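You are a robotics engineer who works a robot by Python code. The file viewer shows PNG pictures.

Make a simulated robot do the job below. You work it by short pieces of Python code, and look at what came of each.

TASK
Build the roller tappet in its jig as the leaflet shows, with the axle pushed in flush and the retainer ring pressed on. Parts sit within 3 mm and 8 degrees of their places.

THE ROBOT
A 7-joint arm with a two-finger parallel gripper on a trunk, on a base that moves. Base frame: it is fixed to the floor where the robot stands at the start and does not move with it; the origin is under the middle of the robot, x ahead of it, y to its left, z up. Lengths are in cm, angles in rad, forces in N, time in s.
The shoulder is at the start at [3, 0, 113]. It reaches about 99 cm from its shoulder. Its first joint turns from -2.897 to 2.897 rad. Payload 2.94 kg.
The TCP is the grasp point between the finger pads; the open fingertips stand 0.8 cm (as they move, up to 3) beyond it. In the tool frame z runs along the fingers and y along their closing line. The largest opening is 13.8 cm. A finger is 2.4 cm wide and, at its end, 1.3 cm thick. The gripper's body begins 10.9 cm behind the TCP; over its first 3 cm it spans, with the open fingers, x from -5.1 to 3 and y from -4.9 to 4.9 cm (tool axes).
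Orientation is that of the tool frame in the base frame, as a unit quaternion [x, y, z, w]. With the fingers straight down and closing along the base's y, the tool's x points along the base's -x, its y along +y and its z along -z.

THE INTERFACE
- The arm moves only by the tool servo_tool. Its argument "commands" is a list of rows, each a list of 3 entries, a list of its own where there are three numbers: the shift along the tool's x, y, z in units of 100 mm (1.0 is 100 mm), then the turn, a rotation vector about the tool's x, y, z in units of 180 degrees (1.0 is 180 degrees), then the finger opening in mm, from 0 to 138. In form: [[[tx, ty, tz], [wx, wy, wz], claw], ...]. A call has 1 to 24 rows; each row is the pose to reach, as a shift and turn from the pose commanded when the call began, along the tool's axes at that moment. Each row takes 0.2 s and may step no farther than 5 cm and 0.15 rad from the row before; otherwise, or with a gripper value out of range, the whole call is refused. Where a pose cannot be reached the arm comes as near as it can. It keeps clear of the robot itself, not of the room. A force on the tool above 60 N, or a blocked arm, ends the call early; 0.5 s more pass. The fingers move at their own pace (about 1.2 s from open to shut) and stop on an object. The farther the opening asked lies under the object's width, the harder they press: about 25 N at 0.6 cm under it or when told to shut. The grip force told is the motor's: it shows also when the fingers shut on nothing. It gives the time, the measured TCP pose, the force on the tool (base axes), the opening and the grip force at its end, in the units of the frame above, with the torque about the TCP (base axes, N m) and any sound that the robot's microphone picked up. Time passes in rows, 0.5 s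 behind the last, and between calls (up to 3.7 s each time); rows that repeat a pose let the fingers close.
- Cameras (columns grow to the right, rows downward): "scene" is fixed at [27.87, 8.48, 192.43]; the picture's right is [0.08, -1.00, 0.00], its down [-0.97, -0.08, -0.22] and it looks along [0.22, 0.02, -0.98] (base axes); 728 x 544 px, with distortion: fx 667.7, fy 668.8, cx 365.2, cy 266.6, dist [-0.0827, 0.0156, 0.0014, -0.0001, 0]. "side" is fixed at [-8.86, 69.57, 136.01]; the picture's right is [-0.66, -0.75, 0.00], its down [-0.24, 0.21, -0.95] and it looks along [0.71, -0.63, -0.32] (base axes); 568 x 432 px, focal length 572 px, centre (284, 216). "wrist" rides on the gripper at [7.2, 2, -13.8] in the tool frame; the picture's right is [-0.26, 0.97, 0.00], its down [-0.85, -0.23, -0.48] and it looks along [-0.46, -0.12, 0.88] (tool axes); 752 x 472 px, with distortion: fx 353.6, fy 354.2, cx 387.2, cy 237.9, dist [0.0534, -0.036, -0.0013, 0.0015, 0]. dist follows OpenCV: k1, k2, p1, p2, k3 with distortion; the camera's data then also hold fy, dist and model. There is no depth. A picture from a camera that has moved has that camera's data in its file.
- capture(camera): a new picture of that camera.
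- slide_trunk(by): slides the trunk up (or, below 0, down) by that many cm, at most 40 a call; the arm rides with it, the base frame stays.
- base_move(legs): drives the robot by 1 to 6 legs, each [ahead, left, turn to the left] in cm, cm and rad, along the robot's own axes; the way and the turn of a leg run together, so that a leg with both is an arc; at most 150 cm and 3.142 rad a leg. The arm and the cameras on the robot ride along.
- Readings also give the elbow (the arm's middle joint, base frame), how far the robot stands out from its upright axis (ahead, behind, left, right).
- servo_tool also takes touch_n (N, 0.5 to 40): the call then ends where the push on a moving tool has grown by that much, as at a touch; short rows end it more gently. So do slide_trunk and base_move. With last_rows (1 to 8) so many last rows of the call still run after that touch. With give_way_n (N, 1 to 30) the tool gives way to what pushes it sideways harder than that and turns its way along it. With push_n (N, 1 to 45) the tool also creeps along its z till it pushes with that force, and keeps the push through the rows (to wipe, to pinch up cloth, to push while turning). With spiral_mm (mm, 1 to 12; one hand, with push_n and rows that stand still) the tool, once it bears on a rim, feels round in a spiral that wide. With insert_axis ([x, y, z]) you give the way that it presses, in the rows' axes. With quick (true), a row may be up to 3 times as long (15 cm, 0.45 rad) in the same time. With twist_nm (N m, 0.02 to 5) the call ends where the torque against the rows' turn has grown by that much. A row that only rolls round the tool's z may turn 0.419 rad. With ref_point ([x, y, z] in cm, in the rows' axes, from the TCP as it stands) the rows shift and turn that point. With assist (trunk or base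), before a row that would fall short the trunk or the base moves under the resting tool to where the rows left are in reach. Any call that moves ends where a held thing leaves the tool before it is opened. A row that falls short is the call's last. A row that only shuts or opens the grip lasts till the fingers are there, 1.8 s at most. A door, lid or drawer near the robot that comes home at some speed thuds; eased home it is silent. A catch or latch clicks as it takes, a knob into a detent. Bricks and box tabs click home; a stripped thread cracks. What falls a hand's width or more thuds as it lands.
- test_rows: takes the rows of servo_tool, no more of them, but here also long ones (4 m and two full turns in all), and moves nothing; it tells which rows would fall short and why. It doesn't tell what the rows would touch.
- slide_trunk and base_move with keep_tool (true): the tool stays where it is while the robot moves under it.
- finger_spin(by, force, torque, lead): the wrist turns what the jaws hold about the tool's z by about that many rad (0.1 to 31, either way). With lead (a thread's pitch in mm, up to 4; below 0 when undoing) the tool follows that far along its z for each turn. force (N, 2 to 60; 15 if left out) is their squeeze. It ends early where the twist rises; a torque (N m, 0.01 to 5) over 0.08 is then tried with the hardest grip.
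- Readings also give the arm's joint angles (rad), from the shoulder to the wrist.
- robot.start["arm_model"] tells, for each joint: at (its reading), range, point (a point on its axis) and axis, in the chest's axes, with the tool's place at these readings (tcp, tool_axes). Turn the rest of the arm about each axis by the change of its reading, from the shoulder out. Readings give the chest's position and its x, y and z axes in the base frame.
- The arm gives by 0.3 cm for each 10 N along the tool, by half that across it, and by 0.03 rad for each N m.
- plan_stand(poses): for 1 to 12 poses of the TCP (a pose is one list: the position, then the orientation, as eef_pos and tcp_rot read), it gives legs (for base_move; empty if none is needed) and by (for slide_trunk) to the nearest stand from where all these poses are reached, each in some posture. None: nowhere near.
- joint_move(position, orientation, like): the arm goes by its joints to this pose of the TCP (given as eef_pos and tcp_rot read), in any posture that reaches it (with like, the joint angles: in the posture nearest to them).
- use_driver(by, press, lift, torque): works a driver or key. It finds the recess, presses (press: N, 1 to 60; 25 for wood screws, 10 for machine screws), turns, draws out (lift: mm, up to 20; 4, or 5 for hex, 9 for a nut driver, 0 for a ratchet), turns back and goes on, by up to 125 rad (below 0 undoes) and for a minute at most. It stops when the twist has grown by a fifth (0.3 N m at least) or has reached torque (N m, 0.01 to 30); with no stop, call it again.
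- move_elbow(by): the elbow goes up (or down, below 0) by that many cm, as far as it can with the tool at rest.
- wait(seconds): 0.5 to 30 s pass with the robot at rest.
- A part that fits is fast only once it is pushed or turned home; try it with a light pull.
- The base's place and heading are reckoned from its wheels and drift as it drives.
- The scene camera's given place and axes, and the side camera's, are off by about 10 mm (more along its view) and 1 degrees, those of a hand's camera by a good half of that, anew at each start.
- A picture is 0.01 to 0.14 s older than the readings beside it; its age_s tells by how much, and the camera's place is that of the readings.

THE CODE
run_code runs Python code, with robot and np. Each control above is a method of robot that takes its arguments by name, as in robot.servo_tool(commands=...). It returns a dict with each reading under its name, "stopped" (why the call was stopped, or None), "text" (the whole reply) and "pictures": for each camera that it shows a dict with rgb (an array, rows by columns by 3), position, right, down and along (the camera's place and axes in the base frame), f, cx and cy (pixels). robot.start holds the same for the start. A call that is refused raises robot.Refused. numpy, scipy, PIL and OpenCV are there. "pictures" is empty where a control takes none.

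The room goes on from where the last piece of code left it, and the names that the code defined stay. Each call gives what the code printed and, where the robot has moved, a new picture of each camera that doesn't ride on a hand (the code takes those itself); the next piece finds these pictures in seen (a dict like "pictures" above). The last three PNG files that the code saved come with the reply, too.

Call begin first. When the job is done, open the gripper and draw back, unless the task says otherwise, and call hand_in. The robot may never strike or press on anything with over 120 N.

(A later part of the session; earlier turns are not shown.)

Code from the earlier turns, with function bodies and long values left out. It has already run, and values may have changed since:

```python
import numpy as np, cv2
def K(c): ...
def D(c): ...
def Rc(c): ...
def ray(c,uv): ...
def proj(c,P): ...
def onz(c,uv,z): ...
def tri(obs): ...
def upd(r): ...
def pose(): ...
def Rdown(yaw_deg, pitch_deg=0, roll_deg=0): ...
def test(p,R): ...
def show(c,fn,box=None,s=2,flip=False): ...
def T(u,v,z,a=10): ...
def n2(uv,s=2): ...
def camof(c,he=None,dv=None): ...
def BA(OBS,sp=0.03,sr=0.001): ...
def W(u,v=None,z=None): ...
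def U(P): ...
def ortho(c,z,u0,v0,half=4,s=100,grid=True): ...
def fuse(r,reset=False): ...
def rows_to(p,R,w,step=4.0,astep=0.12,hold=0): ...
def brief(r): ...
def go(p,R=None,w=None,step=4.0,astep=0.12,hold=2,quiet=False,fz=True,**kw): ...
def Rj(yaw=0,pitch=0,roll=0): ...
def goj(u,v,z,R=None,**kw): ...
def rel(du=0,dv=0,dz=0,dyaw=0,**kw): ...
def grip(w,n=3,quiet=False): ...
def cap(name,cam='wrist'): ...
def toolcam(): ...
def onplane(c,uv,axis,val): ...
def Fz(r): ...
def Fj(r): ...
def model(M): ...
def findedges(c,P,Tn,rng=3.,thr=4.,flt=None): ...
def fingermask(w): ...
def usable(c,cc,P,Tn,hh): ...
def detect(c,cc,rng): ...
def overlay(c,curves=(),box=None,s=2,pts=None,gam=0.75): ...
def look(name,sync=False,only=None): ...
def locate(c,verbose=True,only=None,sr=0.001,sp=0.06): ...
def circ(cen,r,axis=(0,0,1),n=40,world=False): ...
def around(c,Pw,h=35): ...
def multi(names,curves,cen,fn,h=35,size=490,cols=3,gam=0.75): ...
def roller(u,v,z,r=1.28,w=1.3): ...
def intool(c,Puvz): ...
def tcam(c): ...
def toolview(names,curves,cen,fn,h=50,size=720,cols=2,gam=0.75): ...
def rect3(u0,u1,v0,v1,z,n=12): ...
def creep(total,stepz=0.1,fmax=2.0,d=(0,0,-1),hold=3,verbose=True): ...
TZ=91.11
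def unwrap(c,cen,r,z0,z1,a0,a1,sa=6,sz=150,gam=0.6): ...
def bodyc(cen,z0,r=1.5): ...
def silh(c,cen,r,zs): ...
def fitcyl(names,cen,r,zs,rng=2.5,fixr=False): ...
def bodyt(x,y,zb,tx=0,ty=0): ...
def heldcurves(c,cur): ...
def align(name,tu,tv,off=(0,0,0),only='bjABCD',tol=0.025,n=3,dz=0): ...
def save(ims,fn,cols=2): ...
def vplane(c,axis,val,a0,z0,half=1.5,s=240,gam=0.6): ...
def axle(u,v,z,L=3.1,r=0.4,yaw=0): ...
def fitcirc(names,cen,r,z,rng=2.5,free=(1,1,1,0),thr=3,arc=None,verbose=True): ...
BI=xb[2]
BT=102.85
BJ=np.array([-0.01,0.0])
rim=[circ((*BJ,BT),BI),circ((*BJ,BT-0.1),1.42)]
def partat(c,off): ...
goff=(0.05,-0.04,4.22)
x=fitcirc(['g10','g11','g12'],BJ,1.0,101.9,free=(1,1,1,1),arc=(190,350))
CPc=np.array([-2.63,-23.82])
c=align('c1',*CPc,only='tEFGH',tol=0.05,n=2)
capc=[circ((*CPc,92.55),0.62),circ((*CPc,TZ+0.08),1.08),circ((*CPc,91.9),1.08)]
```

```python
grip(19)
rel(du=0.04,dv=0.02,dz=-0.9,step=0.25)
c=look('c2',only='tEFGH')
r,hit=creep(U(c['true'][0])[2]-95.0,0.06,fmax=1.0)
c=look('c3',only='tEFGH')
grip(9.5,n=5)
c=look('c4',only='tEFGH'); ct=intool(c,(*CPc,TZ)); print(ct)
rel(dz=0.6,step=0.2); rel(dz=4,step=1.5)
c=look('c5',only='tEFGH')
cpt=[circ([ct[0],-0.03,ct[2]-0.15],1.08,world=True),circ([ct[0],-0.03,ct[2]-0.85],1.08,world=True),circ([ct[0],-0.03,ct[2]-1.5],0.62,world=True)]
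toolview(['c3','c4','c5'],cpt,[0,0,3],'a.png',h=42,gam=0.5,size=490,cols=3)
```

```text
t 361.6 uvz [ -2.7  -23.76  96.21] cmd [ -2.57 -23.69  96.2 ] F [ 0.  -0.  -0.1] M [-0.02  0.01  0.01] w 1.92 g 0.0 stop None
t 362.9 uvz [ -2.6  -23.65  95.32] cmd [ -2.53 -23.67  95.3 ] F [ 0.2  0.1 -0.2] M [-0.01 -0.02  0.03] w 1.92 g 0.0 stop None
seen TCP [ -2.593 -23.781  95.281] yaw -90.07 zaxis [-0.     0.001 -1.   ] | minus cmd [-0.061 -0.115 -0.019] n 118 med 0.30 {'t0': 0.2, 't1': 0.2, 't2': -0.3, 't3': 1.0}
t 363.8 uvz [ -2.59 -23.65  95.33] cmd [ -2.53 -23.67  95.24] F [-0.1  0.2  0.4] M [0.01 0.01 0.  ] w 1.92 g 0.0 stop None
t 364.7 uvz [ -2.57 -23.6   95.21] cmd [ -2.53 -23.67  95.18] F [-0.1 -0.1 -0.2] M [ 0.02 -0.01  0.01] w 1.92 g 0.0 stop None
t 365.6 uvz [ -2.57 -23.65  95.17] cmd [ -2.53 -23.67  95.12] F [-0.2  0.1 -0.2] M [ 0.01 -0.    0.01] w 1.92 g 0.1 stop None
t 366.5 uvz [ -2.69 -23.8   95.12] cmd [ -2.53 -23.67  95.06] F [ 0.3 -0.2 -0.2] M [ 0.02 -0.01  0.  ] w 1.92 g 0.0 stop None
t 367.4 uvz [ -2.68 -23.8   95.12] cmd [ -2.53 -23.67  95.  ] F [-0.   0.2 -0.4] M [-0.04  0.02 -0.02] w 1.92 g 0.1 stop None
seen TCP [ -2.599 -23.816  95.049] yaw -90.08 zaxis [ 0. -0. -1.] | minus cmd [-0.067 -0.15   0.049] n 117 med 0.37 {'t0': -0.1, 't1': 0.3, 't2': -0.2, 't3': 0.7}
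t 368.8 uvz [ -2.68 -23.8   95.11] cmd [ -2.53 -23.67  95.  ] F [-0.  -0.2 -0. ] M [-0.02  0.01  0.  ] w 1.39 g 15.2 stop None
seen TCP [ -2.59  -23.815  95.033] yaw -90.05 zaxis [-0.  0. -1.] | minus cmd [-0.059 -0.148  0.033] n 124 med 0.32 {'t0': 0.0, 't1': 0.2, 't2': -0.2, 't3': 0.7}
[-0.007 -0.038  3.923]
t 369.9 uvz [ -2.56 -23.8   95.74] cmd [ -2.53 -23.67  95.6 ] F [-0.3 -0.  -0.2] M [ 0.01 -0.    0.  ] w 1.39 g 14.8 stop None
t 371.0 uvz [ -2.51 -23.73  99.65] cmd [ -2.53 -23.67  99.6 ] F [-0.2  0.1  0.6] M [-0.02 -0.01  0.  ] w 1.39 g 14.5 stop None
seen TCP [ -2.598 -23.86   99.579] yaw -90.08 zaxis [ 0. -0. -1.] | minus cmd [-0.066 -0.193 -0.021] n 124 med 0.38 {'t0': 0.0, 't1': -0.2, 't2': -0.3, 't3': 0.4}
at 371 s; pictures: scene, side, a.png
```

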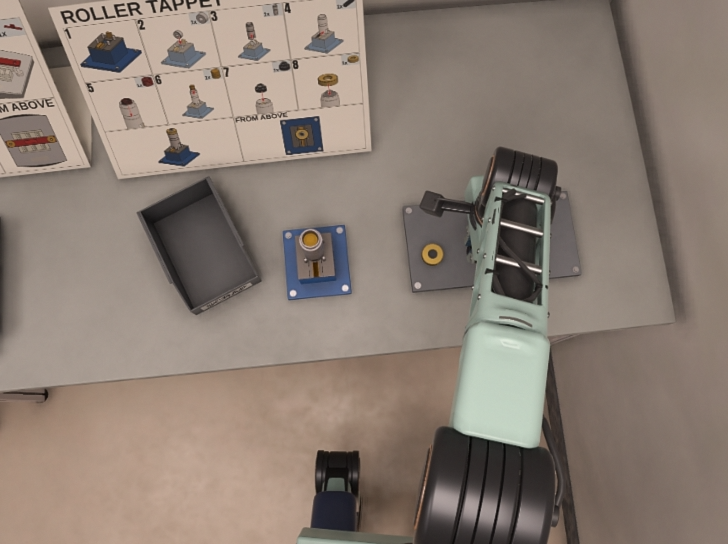

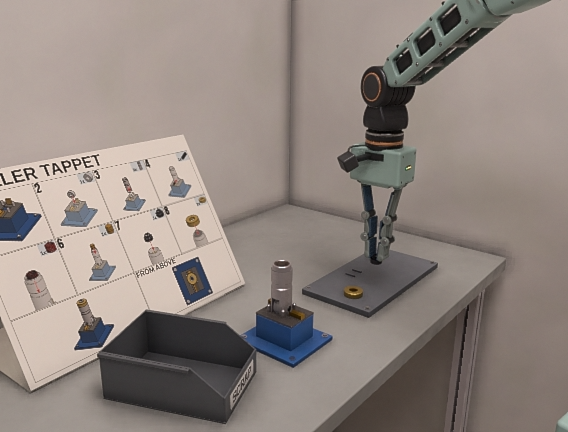

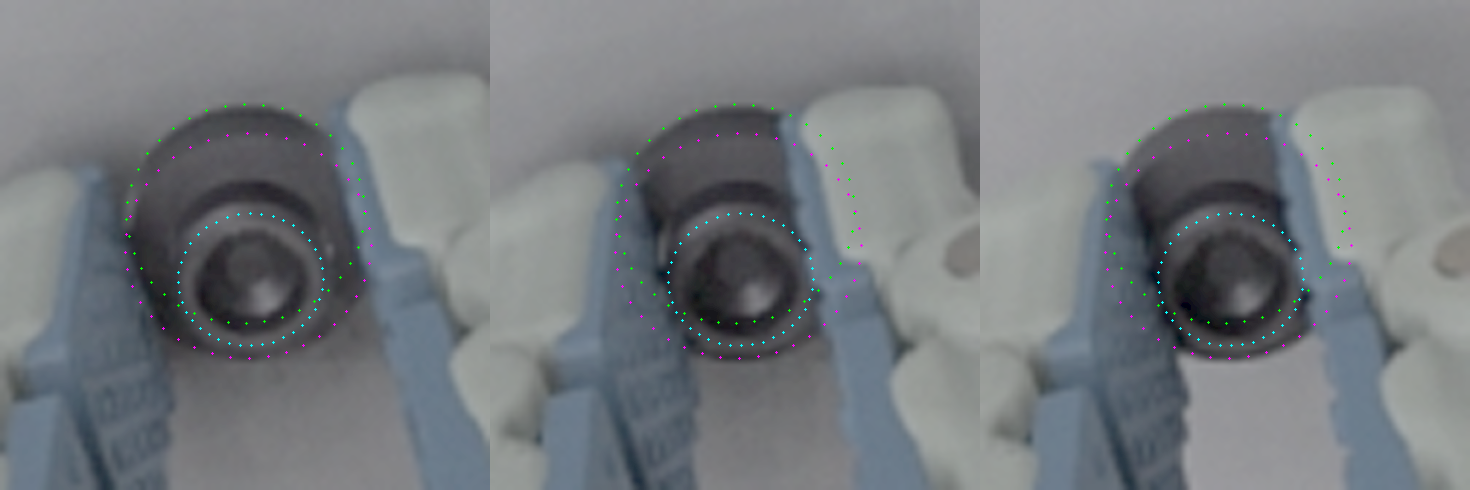

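```python
coff=(-0.01,-0.03,3.92)
goj(-2,-20,110,Rj(-90),quiet=True)
goj(*BJ,110,Rj(-90),step=3)
c=look('c6',sync=True,only='bjABCD')
x=fitcirc(['c6'],BJ,BI,BT,free=(1,1,0,0),arc=(-10,190)); tgt=x[:2]
goj(tgt[0]+0.03,tgt[1]+0.01,107.2,Rj(-90),step=0.6,fz=False)
c=look('c7',only='bjABCD'); x=fitcirc(['c7'],BJ,BI,BT,free=(1,1,0,0),arc=(30,150)); print(partat(c,coff))
multi(['c6','c7'],[circ((*tgt,BT),BI)],W(*BJ,103),'a.png',h=55,size=720,cols=2,gam=0.6)
```

```text
t 374.2 uvz [ -0.03   0.04 110.01] cmd [ -0.01   0.01 110.  ] F [-0.3  0.3 -0.2] M [0.   0.01 0.  ] w 1.39 g 14.3 stop None
seen TCP [ -0.123  -0.149 110.026] yaw -90.05 zaxis [-0.    -0.001 -1.   ] | minus cmd [-0.11  -0.154  0.025] n 203 med 0.21 {'b0': -0.1, 'b1': -0.1, 'b3': -0.0, 'j0': 0.2, 'j1': -0.5, 'j3': 0.2}
circle ['c6'] [ -0.002   0.      1.184 102.85 ] med 0.10 36
t 375.6 uvz [  0.05   0.14 107.21] cmd [  0.03   0.01 107.2 ] F [-0.  -0.3 -0. ] M [ 0.02 -0.02  0.01] w 1.39 g 14.7 stop None
seen TCP [ -0.007   0.046 107.177] yaw -90.05 zaxis [ 0. -0. -1.] | minus cmd [-0.035  0.036 -0.023] n 155 med 0.19 {'b1': 0.0, 'b3': 0.0, 'j1': -0.5, 'j3': 0.1}
circle ['c7'] [ -0.035  -0.015   1.184 102.85 ] med 0.03 26
[ -0.036   0.035 103.257]
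at 376 s; pictures: scene, side, a.png
```

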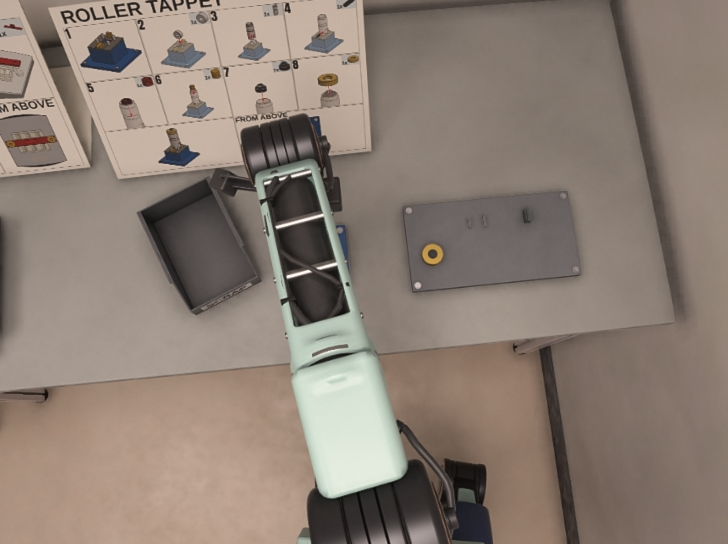

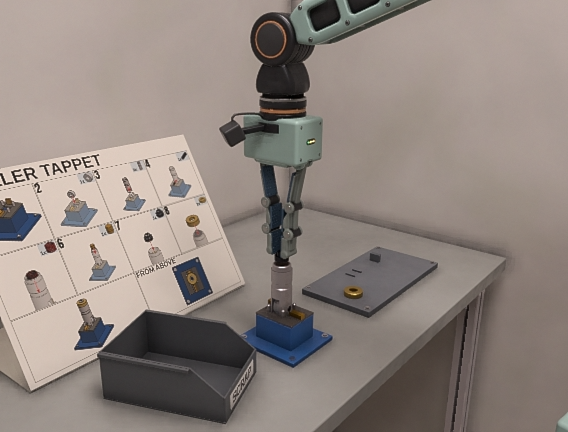

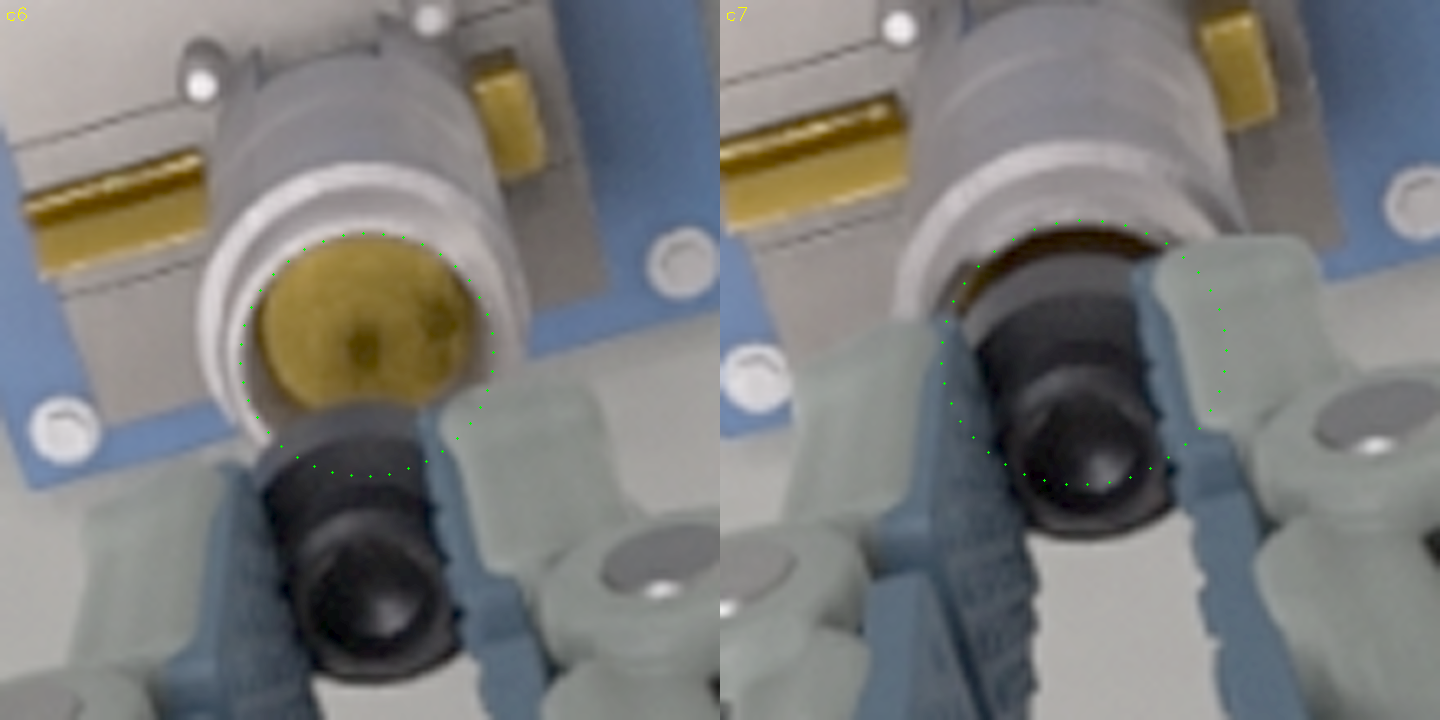

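```python
rel(dz=-0.25,dv=-0.06,step=0.15)
c=look('c8',only='bjABCD'); print(partat(c,coff))
r,hit=creep(1.3,0.1,fmax=1.2)
c=look('c9',only='bjABCD'); print(partat(c,coff))
multi(['c8','c9'],[circ((*tgt,BT),BI)],W(*BJ,103),'a.png',h=55,size=720,cols=2,gam=0.6)
```

```text
t 376.5 uvz [  0.15  -0.06 107.03] cmd [  0.03  -0.05 106.95] F [ 0.7  0.2 -0.4] M [-0.02 -0.02  0.01] w 1.39 g 14.7 stop None
seen TCP [  0.012  -0.07  106.933] yaw -90.11 zaxis [ 0.001  0.    -1.   ] | minus cmd [-0.016 -0.02  -0.017] n 156 med 0.21 {'b1': 0.1, 'b3': 0.1, 'j1': -0.6, 'j3': 0.2}
[ -0.016  -0.079 103.013]
t 377.4 uvz [ -0.03   0.01 106.85] cmd [  0.03  -0.05 106.85] F [-0.3 -0.1 -0.4] M [ 0.01 -0.    0.  ] w 1.39 g 14.0 stop None
t 378.3 uvz [  0.05  -0.02 106.66] cmd [  0.03  -0.05 106.75] F [-0.3  0.3 -0. ] M [ 0.    0.   -0.01] w 1.39 g 14.5 stop None
t 379.2 uvz [  0.1    0.1  106.58] cmd [  0.03  -0.05 106.65] F [ 0.3  0.1 -0.3] M [ 0.    0.02 -0.02] w 1.39 g 14.5 stop None
t 380.1 uvz [  0.05   0.07 106.42] cmd [  0.03  -0.05 106.55] F [-0.5 -0.1 -0.5] M [0.04 0.   0.  ] w 1.39 g 14.6 stop None
t 381.0 uvz [  0.07  -0.01 106.47] cmd [  0.03  -0.05 106.45] F [ 0.   0.  -0.2] M [ 0.    0.   -0.01] w 1.39 g 14.4 stop None
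t 381.9 uvz [  0.07  -0.01 106.47] cmd [  0.03  -0.05 106.35] F [-0.1 -0.1 -0.2] M [ 0.03 -0.01 -0.03] w 1.39 g 14.7 stop None
t 382.8 uvz [  0.03   0.01 106.18] cmd [  0.03  -0.05 106.25] F [ 0.5  0.1 -0.4] M [ 0.01 -0.02 -0.01] w 1.39 g 14.7 stop None
t 383.7 uvz [  0.13  -0.06 106.19] cmd [  0.03  -0.05 106.15] F [-0.  -0.2 -0.4] M [ 0.04  0.   -0.02] w 1.39 g 14.3 stop None
t 384.6 uvz [  0.1   -0.04 105.87] cmd [  0.03  -0.05 106.05] F [ 0.4 -0.3  0. ] M [-0.02  0.02  0.02] w 1.39 g 14.7 stop None
t 385.5 uvz [  0.11  -0.04 105.87] cmd [  0.03  -0.05 105.95] F [ 0.1  0.3 -0.1] M [-0.04 -0.02  0.02] w 1.39 g 14.9 stop None
t 386.4 uvz [  0.09   0.08 105.78] cmd [  0.03  -0.05 105.85] F [ 0.2 -0.2 -0.2] M [ 0.01 -0.01 -0.02] w 1.39 g 14.1 stop None
t 387.3 uvz [  0.09   0.08 105.74] cmd [  0.03  -0.05 105.75] F [0.4 0.  1.6] M [ 0.02 -0.05  0.03] w 1.39 g 14.8 stop None
seen TCP [  0.026  -0.043 105.749] yaw -90.10 zaxis [ 0.001 -0.001 -1.   ] | minus cmd [-0.003  0.006 -0.001] n 149 med 0.24 {'b0': -0.4, 'b1': 0.2, 'b3': 0.1, 'j0': -1.1, 'j1': -0.5, 'j3': 0.2}
[ -0.001  -0.055 101.829]
at 387 s; pictures: scene, side, a.png
```

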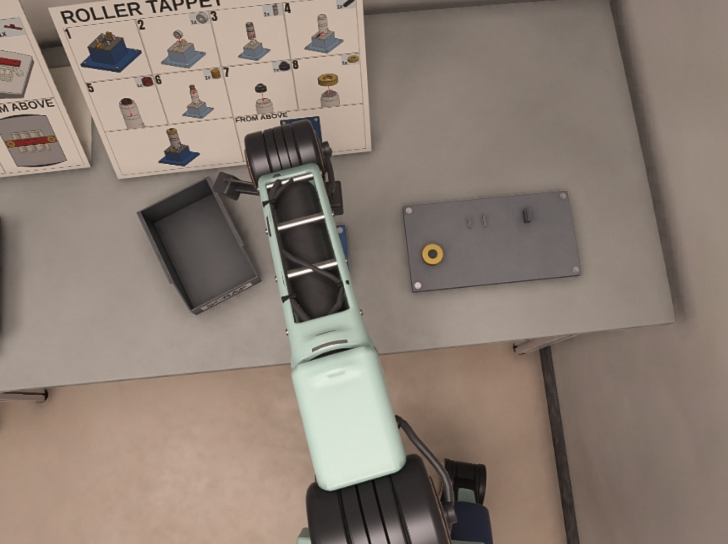

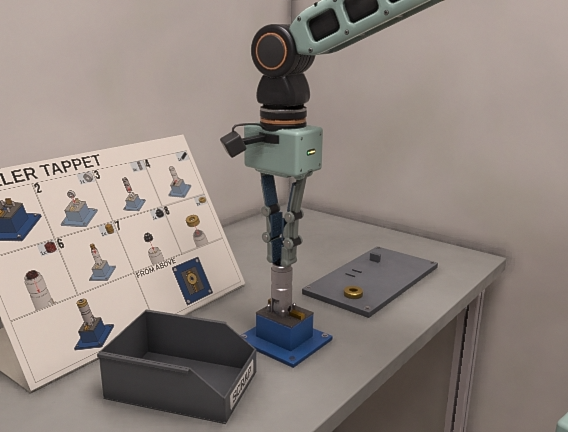

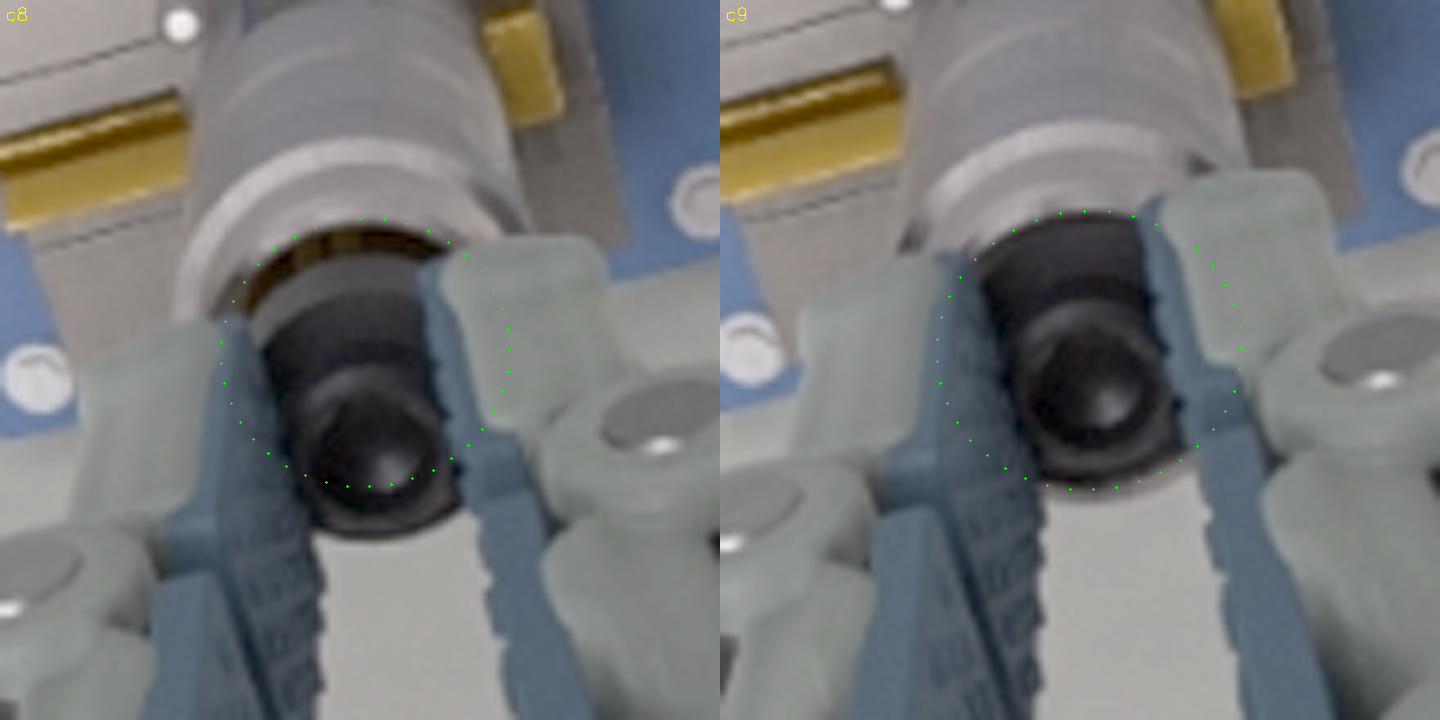

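```python
rel(dz=0.14)
grip(19,n=4)
rel(dz=2,step=0.4); grip(70)
c=look('c10',only='bjABCD')
x=fitcirc(['c10'],BJ,1.4,BT-0.1,free=(1,1,1,0),arc=(170,370))
RG=np.array([-1.58,-18.19])
goj(-1.5,-15,108,Rj(-90),w=50,quiet=True)
goj(*RG,98,Rj(-90))
c=look('n0',sync=True,only='tEFGH')
xr=fitcirc(['n0','r0','r2','touch10','t0','t1','t3','j0','j3'],RG,0.77,92.1,free=(1,1,1,1))
multi(['c10'],rim,W(*BJ,103),'b.png',h=50,size=800,cols=1,gam=0.6)
multi(['n0','r2','touch10','h0','j0','h2'],[circ((*xr[:2],xr[3]),xr[2]),circ((*xr[:2],xr[3]-0.05),1.72),circ((*xr[:2],TZ+0.05),1.72)],W(*RG,91.7),'a.png',h=52)
```

```text
t 388.0 uvz [  0.08   0.08 105.82] cmd [  0.03  -0.05 105.89] F [-0.  -0.2  0.2] M [ 0.01  0.02 -0.01] w 1.39 g 14.5 stop None
t 389.4 uvz [  0.09   0.08 105.83] cmd [  0.03  -0.05 105.89] F [ 0.1 -0.  -0.1] M [ 0.01 -0.02 -0.02] w 1.88 g 0.0 stop None
t 390.9 uvz [  0.02   0.01 107.73] cmd [  0.03  -0.05 107.89] F [-0.1 -0.1  0.3] M [ 0.01 -0.   -0.02] w 1.88 g 0.0 stop None
t 392.3 uvz [  0.01   0.02 107.72] cmd [  0.03  -0.05 107.89] F [-0.2 -0.2  0. ] M [-0.   -0.01  0.  ] w 7.04 g 0.0 stop None
seen TCP [ -0.025  -0.033 107.846] yaw -90.12 zaxis [ 0.001 -0.    -1.   ] | minus cmd [-0.053  0.016 -0.044] n 221 med 0.16 {'b0': -0.0, 'b1': 0.1, 'b3': 0.1, 'j0': 0.1, 'j1': -0.5, 'j3': 0.0}
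circle ['c10'] [  0.06    0.097   1.323 102.75 ] med 0.34 28
t 394.8 uvz [ -1.54 -18.14  97.8 ] cmd [ -1.57 -18.18  97.98] F [ 0.2  0.  -0.8] M [-0.02  0.01 -0.02] w 5.07 g 0.0 stop None
seen TCP [ -1.512 -18.168  97.798] yaw -90.11 zaxis [ 0.001  0.001 -1.   ] | minus cmd [ 0.063  0.016 -0.177] n 81 med 0.34 {'t0': 0.3, 't1': 1.5, 't3': 0.8}
circle ['n0', 'r0', 'r2', 'touch10', 't0', 't1', 't3', 'j0', 'j3'] [ -1.572 -18.213   0.759  92.144] med 0.11 432
at 395 s; pictures: scene, side, b.png, a.png
```

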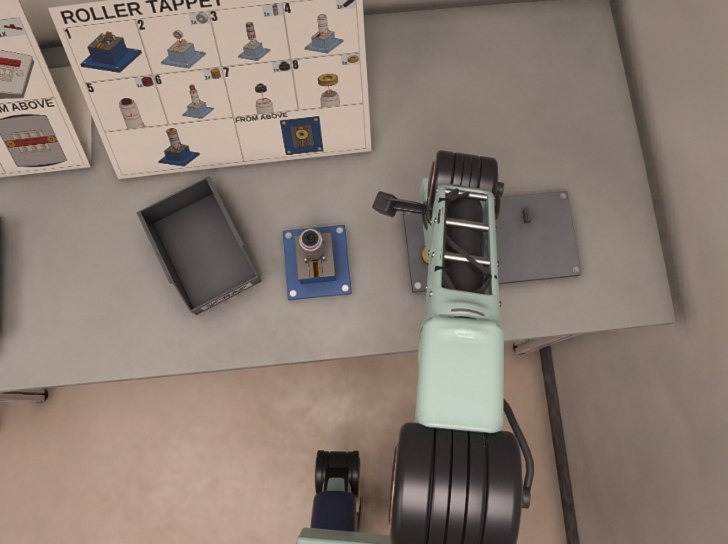

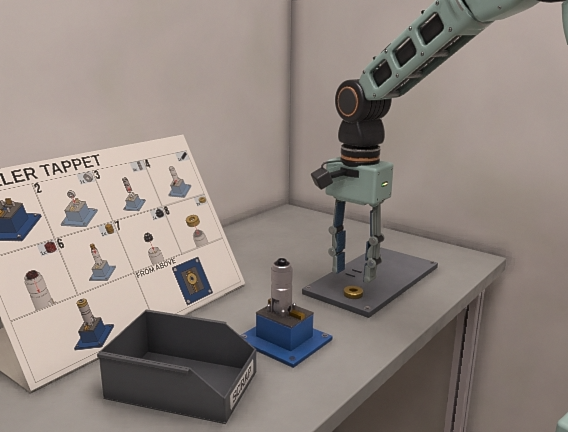

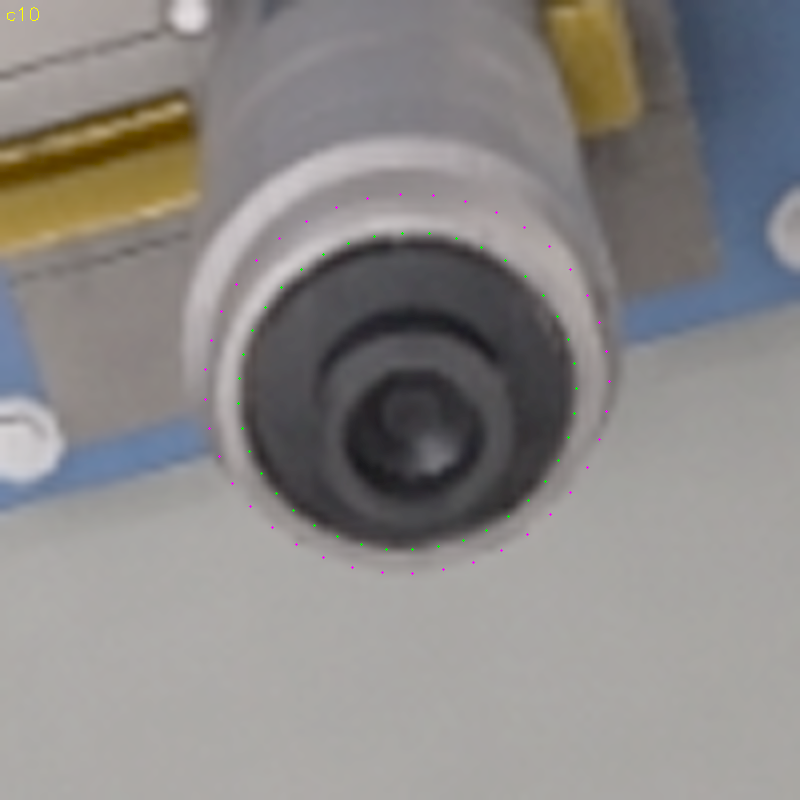

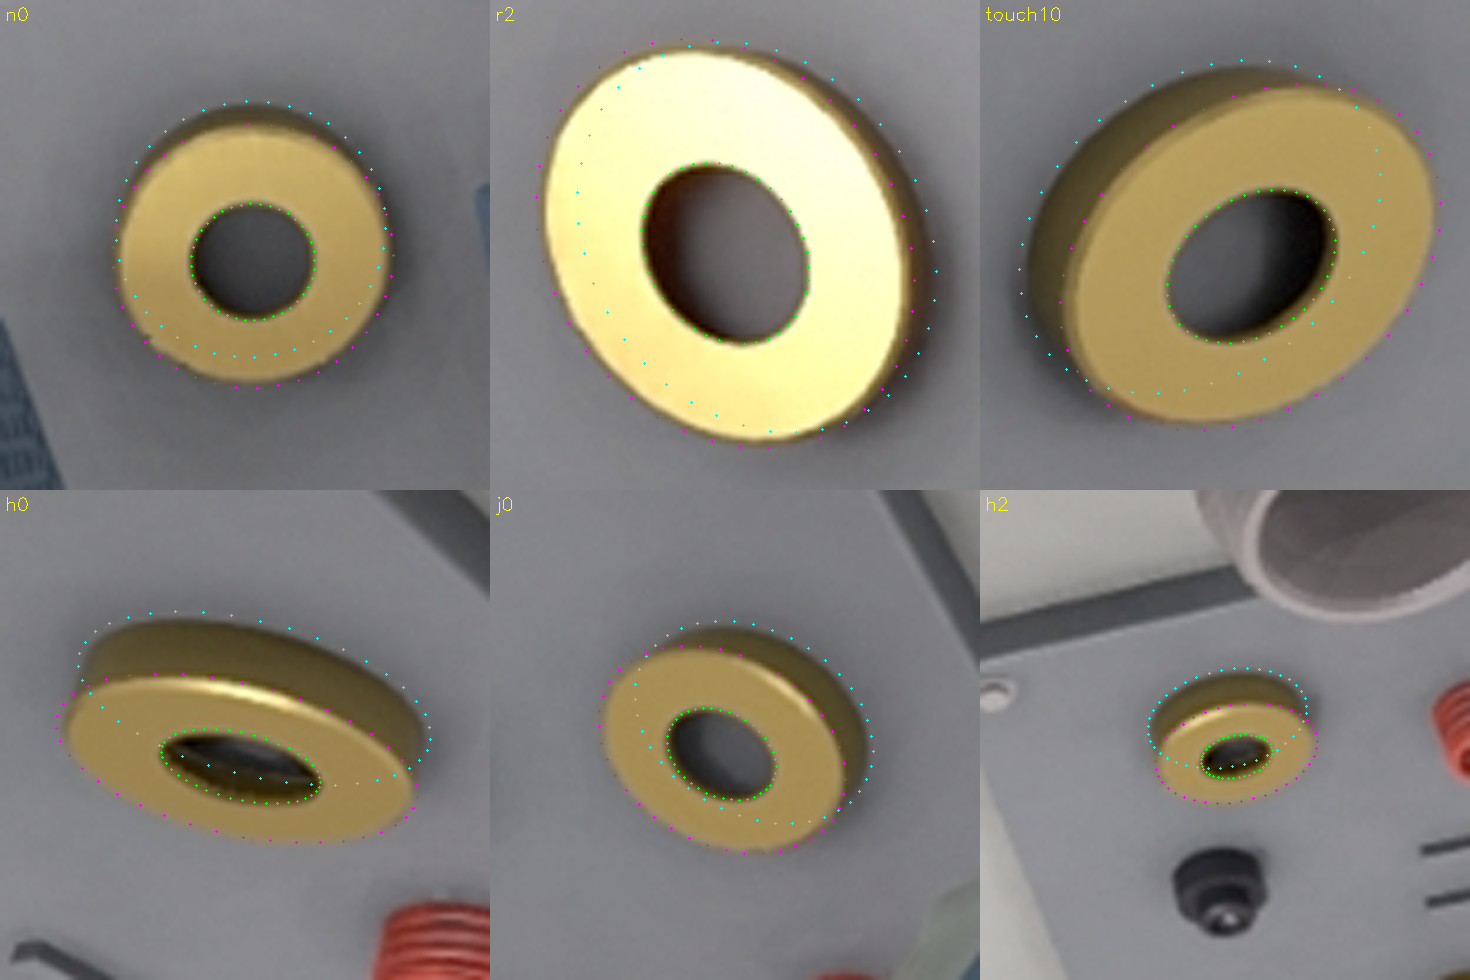

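```python
RG=np.array([-1.572,-18.21])
goj(*RG,95.6,Rj(-90),w=46,step=0.6,fz=False)
c=align('n1',*RG,only='tEFGH',tol=0.05,n=2)
rel(dz=94.4-U(c['true'][0])[2],step=0.3)
c=look('n2',only='tEFGH'); x=fitcirc(['n2'],RG,0.76,92.144,free=(1,1,1,0)); print(intool(c,(*x[:2],TZ)))
grip(38); grip(27,n=5)
c=look('n3',only='tEFGH'); x=fitcirc(['n3'],RG,0.76,92.144,free=(1,1,1,0)); nt=intool(c,(*x[:2],TZ)); print(nt)
rel(dz=0.6,step=0.2); rel(dz=4,step=1.5)
c=look('n4',only='tEFGH')
rgt=[circ([nt[0],nt[1],nt[2]-1.034],0.76,world=True),circ([nt[0],nt[1],nt[2]-0.95],1.68,world=True),circ([nt[0],nt[1],nt[2]-0.05],1.68,world=True)]
toolview(['n3','n4'],rgt,[0,0,3],'a.png',h=60)
```

```text
t 396.0 uvz [ -1.47 -18.16  95.78] cmd [ -1.57 -18.21  95.6 ] F [ 0.4 -0.4 -0.2] M [0.02 0.03 0.  ] w 4.66 g 0.0 stop None
seen TCP [ -1.567 -18.176  95.802] yaw -90.13 zaxis [ 0. -0. -1.] | minus cmd [0.005 0.034 0.202] n 82 med 0.34 {'t0': -0.5, 't1': -0.1, 't2': -0.1, 't3': 0.5}
  part at [ -1.567 -18.176  95.802] err [-0.005 -0.034]
t 397.5 uvz [ -1.55 -18.16  94.36] cmd [ -1.57 -18.21  94.2 ] F [-0.2  0.2  0.2] M [ 0.02  0.02 -0.01] w 4.66 g 0.0 stop None
seen TCP [ -1.59 -18.17  94.36] yaw -90.12 zaxis [-0.    -0.002 -1.   ] | minus cmd [-0.018  0.04   0.162] n 103 med 0.17 {'t0': -1.2, 't1': -0.3, 't2': 0.1, 't3': 0.3}
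circle ['n2'] [ -1.592 -18.21    0.761  92.144] med 0.06 48
[-0.035 -0.001  3.25 ]
t 398.5 uvz [ -1.55 -18.16  94.36] cmd [ -1.57 -18.21  94.2 ] F [-0.4  0.   0. ] M [-0.02 -0.01 -0.04] w 3.86 g 0.0 stop None
t 400.1 uvz [ -1.55 -18.16  94.35] cmd [ -1.57 -18.21  94.2 ] F [-0.3  0.1 -0.1] M [ 0.02  0.02 -0.01] w 3.33 g 23.7 stop None
seen TCP [ -1.584 -18.17   94.354] yaw -89.71 zaxis [-0.001 -0.002 -1.   ] | minus cmd [-0.012  0.04   0.157] n 104 med 0.14 {'t0': -1.1, 't1': -0.1, 't2': -0.0, 't3': 0.5}
circle ['n3'] [ -1.612 -18.206   0.762  92.144] med 0.05 48
[-0.031 -0.026  3.244]
t 401.2 uvz [ -1.55 -18.23  94.95] cmd [ -1.57 -18.21  94.8 ] F [-0.2 -0.3 -0.2] M [0.01 0.02 0.  ] w 3.33 g 24.2 stop None
t 402.3 uvz [ -1.61 -18.18  99.  ] cmd [ -1.57 -18.21  98.8 ] F [ 0.1 -0.1  0.2] M [0.02 0.01 0.  ] w 3.33 g 23.8 stop None
seen TCP [ -1.591 -18.225  99.017] yaw -89.71 zaxis [-0.001  0.    -1.   ] | minus cmd [-0.019 -0.015  0.22 ] n 84 med 0.31 {'t0': 0.1, 't1': 1.5, 't3': 0.6}
at 402 s; pictures: scene, side, a.png
```

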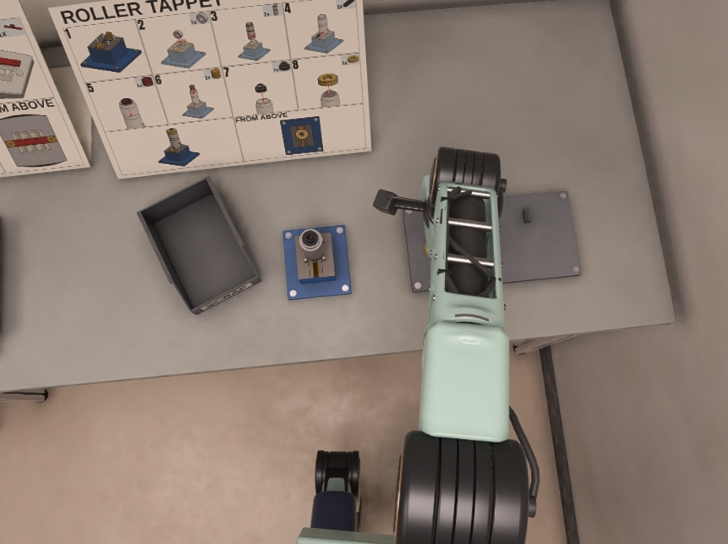

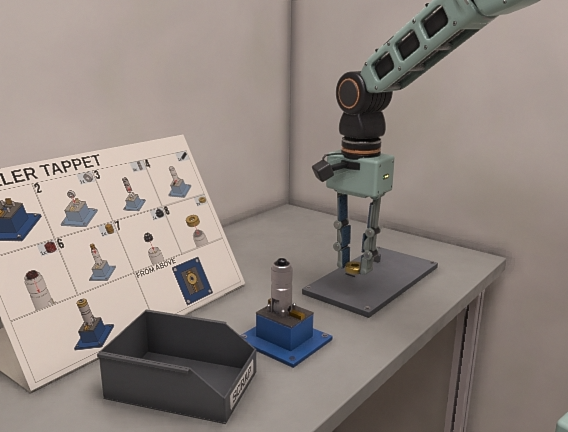

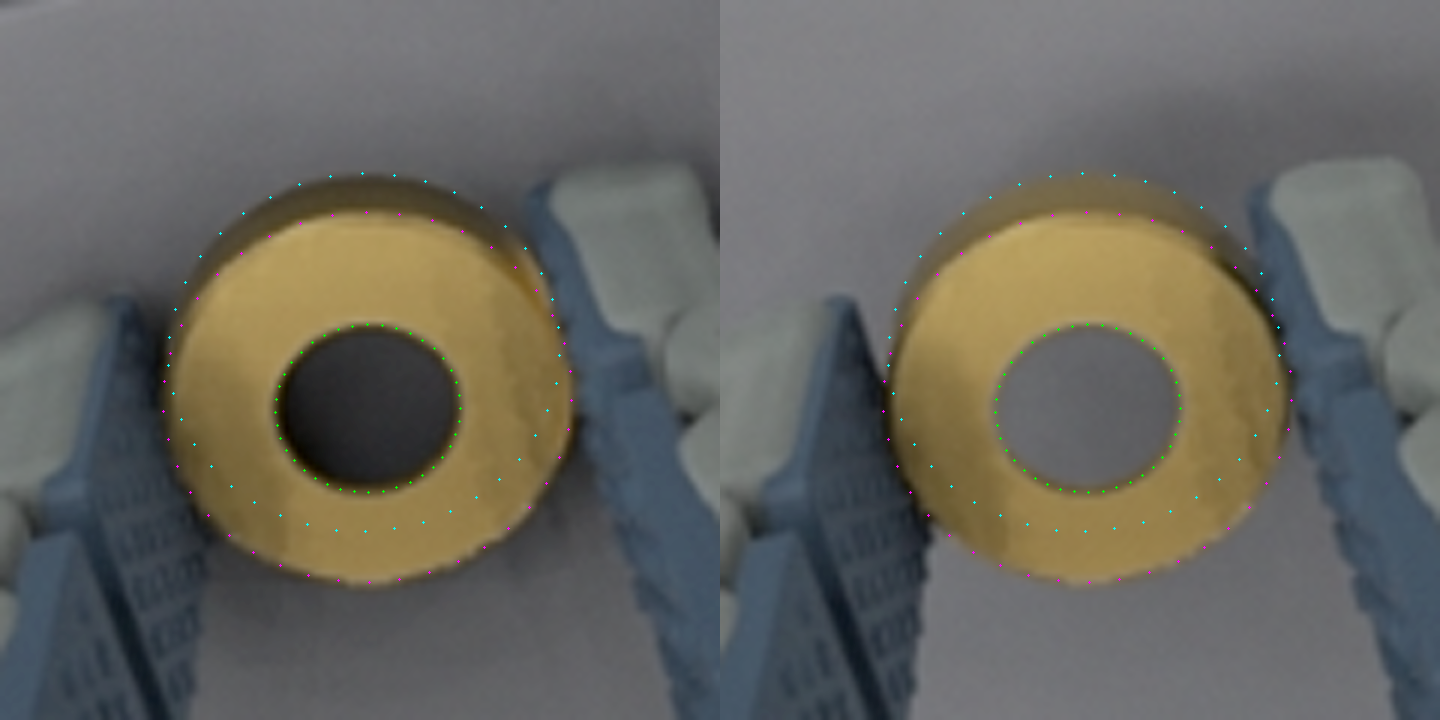

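```python
noff=(-0.03,-0.026,3.245)
goj(-1.5,-15,110,Rj(-90),quiet=True)
goj(*BJ,110.5,Rj(-90),step=3)
c=look('n5',sync=True,only='bjABCD')
x=fitcirc(['n5'],BJ,BI,BT,free=(1,1,0,0),arc=(10,170)); print(x)
tgt=np.array([-0.015,-0.005])
goj(tgt[0]+0.026,tgt[1]+0.03,106.7,Rj(-90),step=0.6,fz=False)
c=look('n6',only='bjABCD'); print(partat(c,noff))
bod=[circ((*tgt,BT),BI),circ((*tgt,BT-0.85),1.6),circ((*tgt,BT+0.55),0.48)]
multi(['n5','n6'],bod,W(*BJ,103),'a.png',h=60,size=720,cols=2,gam=0.6)
```

```text
t 405.2 uvz [  0.07   0.12 110.61] cmd [  0.     0.01 110.51] F [ 0.5  0.4 -0.1] M [0.05 0.03 0.01] w 3.33 g 23.8 stop None
seen TCP [ -0.019  -0.016 110.637] yaw -89.70 zaxis [-0. -0. -1.] | minus cmd [-0.019 -0.031  0.123] n 219 med 0.20 {'b0': 0.2, 'b1': -0.0, 'b3': 0.1, 'j0': 0.4, 'j1': -0.4, 'j3': 0.2}
circle ['n5'] [ -0.003   0.006   1.184 102.85 ] med 0.06 36
[ -0.003   0.006   1.184 102.85 ]
t 407.1 uvz [ -0.05   0.18 106.57] cmd [  0.01   0.03 106.7 ] F [-0.2  0.  -0.8] M [0. 0. 0.] w 3.33 g 24.1 stop None
seen TCP [ -0.038   0.122 106.574] yaw -90.13 zaxis [ 0.001  0.001 -1.   ] | minus cmd [-0.049  0.097 -0.126] n 138 med 0.30 {'b0': -0.6, 'b1': 0.3, 'b3': 0.2, 'j0': -0.8, 'j1': -0.4, 'j3': 0.3}
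[ -0.061   0.093 103.329]
at 407 s; pictures: scene, side, a.png
```

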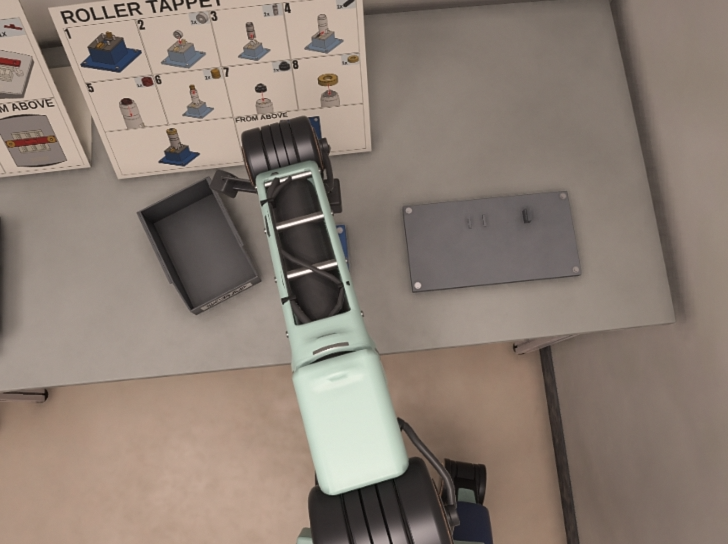

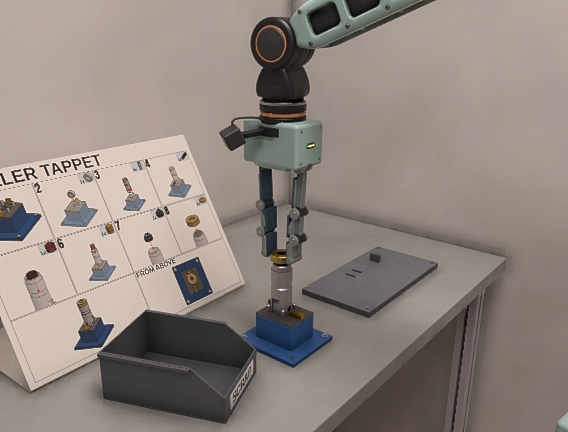

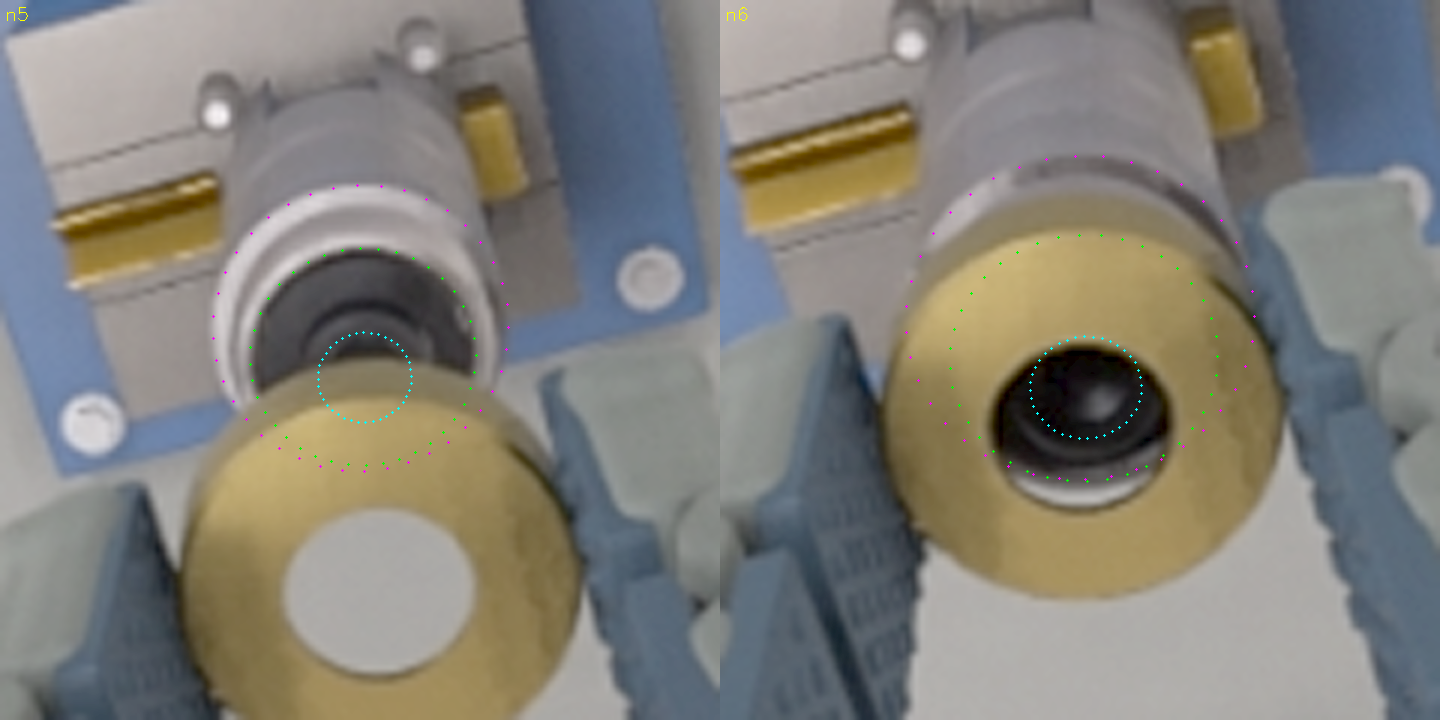

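```python
rel(du=0.05,dv=-0.09,dz=-0.2,step=0.15)
c=look('n7',only='bjABCD'); q=partat(c,noff); print(q)
e=tgt-q[:2]
if np.abs(e).max()>0.04:
    rel(du=e[0]*0.7,dv=e[1]*0.7,dz=-0.08); c=look('n7',only='bjABCD'); print(partat(c,noff))
r,hit=creep(1.4,0.1,fmax=3)
c=look('n8',only='bjABCD'); print(partat(c,noff))
multi(['n7','n8'],bod[1:2],W(*BJ,103),'a.png',h=60,size=720,cols=2,gam=0.6)
```

```text
t 407.9 uvz [  0.1    0.03 106.52] cmd [  0.06  -0.06 106.5 ] F [-0.1 -0.2 -0.3] M [0.   0.02 0.  ] w 3.33 g 23.5 stop None
seen TCP [  0.065  -0.033 106.478] yaw -90.14 zaxis [ 0. -0. -1.] | minus cmd [ 0.004  0.032 -0.022] n 137 med 0.24 {'b0': -1.3, 'b1': 0.2, 'b3': 0.0, 'j0': 0.5, 'j1': -0.5, 'j3': 0.1}
[  0.04   -0.064 103.233]
t 408.7 uvz [  0.13   0.   106.49] cmd [  0.02  -0.02 106.42] F [-0.  -0.1 -0.3] M [-0.   -0.01  0.01] w 3.33 g 23.6 stop None
seen TCP [  0.01    0.029 106.378] yaw -90.12 zaxis [ 0.  0. -1.] | minus cmd [-0.012  0.053 -0.042] n 140 med 0.28 {'b0': -0.3, 'b1': 0.2, 'b3': 0.1, 'j0': -1.1, 'j1': -0.4, 'j3': 0.2}
[ -0.014  -0.    103.133]
t 409.5 uvz [  0.11   0.09 106.26] cmd [  0.02  -0.02 106.32] F [ 0.  -0.5  0. ] M [0.   0.02 0.01] w 3.33 g 24.4 stop None
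t 410.4 uvz [  0.02   0.07 106.28] cmd [  0.02  -0.02 106.22] F [-0.3  0.3 -0.1] M [-0.01  0.    0.01] w 3.33 g 24.4 stop None
t 411.3 uvz [  0.16   0.11 106.  ] cmd [  0.02  -0.02 106.12] F [-0.1 -0.1 -0.1] M [ 0.02 -0.    0.03] w 3.33 g 24.1 stop None
t 412.2 uvz [ -0.01   0.08 105.93] cmd [  0.02  -0.02 106.02] F [-0.2  0.1 -0.2] M [ 0.02 -0.01  0.01] w 3.33 g 23.7 stop None
t 413.1 uvz [ -0.01   0.08 105.88] cmd [  0.02  -0.02 105.92] F [-0.1  0.4 -0.3] M [-0.04 -0.01  0.03] w 3.33 g 24.9 stop None
t 414.0 uvz [  0.14   0.13 105.72] cmd [  0.02  -0.02 105.82] F [-0.2  0.3 -0.5] M [-0.01 -0.01  0.01] w 3.33 g 24.2 stop None
t 414.9 uvz [  0.1    0.07 105.67] cmd [  0.02  -0.02 105.72] F [ 0.2 -0.3 -0.4] M [0.01 0.03 0.05] w 3.33 g 24.3 stop None
t 415.8 uvz [  0.08  -0.01 105.57] cmd [  0.02  -0.02 105.62] F [-0.1  0.1 -0.6] M [-0.01 -0.01 -0.01] w 3.33 g 24.1 stop None
t 416.7 uvz [  0.12   0.02 105.47] cmd [  0.02  -0.02 105.52] F [ 0.2 -0.2 -0.6] M [-0.03 -0.03  0.01] w 3.33 g 23.9 stop None
t 417.6 uvz [  0.17  -0.01 105.37] cmd [  0.02  -0.02 105.42] F [-0.  -0.1 -0.3] M [ 0.    0.02 -0.03] w 3.33 g 24.2 stop None
t 418.5 uvz [  0.17   0.09 105.21] cmd [  0.02  -0.02 105.32] F [-0.4  0.3 -0.4] M [-0.01  0.02  0.  ] w 3.33 g 24.6 stop None
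t 419.4 uvz [  0.17   0.09 105.22] cmd [  0.02  -0.02 105.22] F [ 0.3 -0.1 -0.2] M [-0.02 -0.01 -0.01] w 3.33 g 23.9 stop None
t 420.3 uvz [  0.05  -0.07 105.16] cmd [  0.02  -0.02 105.12] F [-0.   0.4 -0.2] M [-0.03  0.01 -0.02] w 3.33 g 24.3 stop None
t 421.2 uvz [  0.03  -0.06 105.17] cmd [  0.02  -0.02 105.02] F [-0.5  0.2  2.5] M [0.01 0.04 0.01] w 3.33 g 24.2 stop None
   | heard: snap
seen TCP [  0.005  -0.004 105.173] yaw -90.12 zaxis [ 0.  0. -1.] | minus cmd [-0.018  0.02   0.153] n 137 med 0.22 {'b0': -0.1, 'b1': 0.1, 'b3': 0.0, 'j0': 0.8, 'j1': -0.5, 'j3': 0.2}
[ -0.02   -0.033 101.928]
at 421 s; pictures: scene, side, a.png
```

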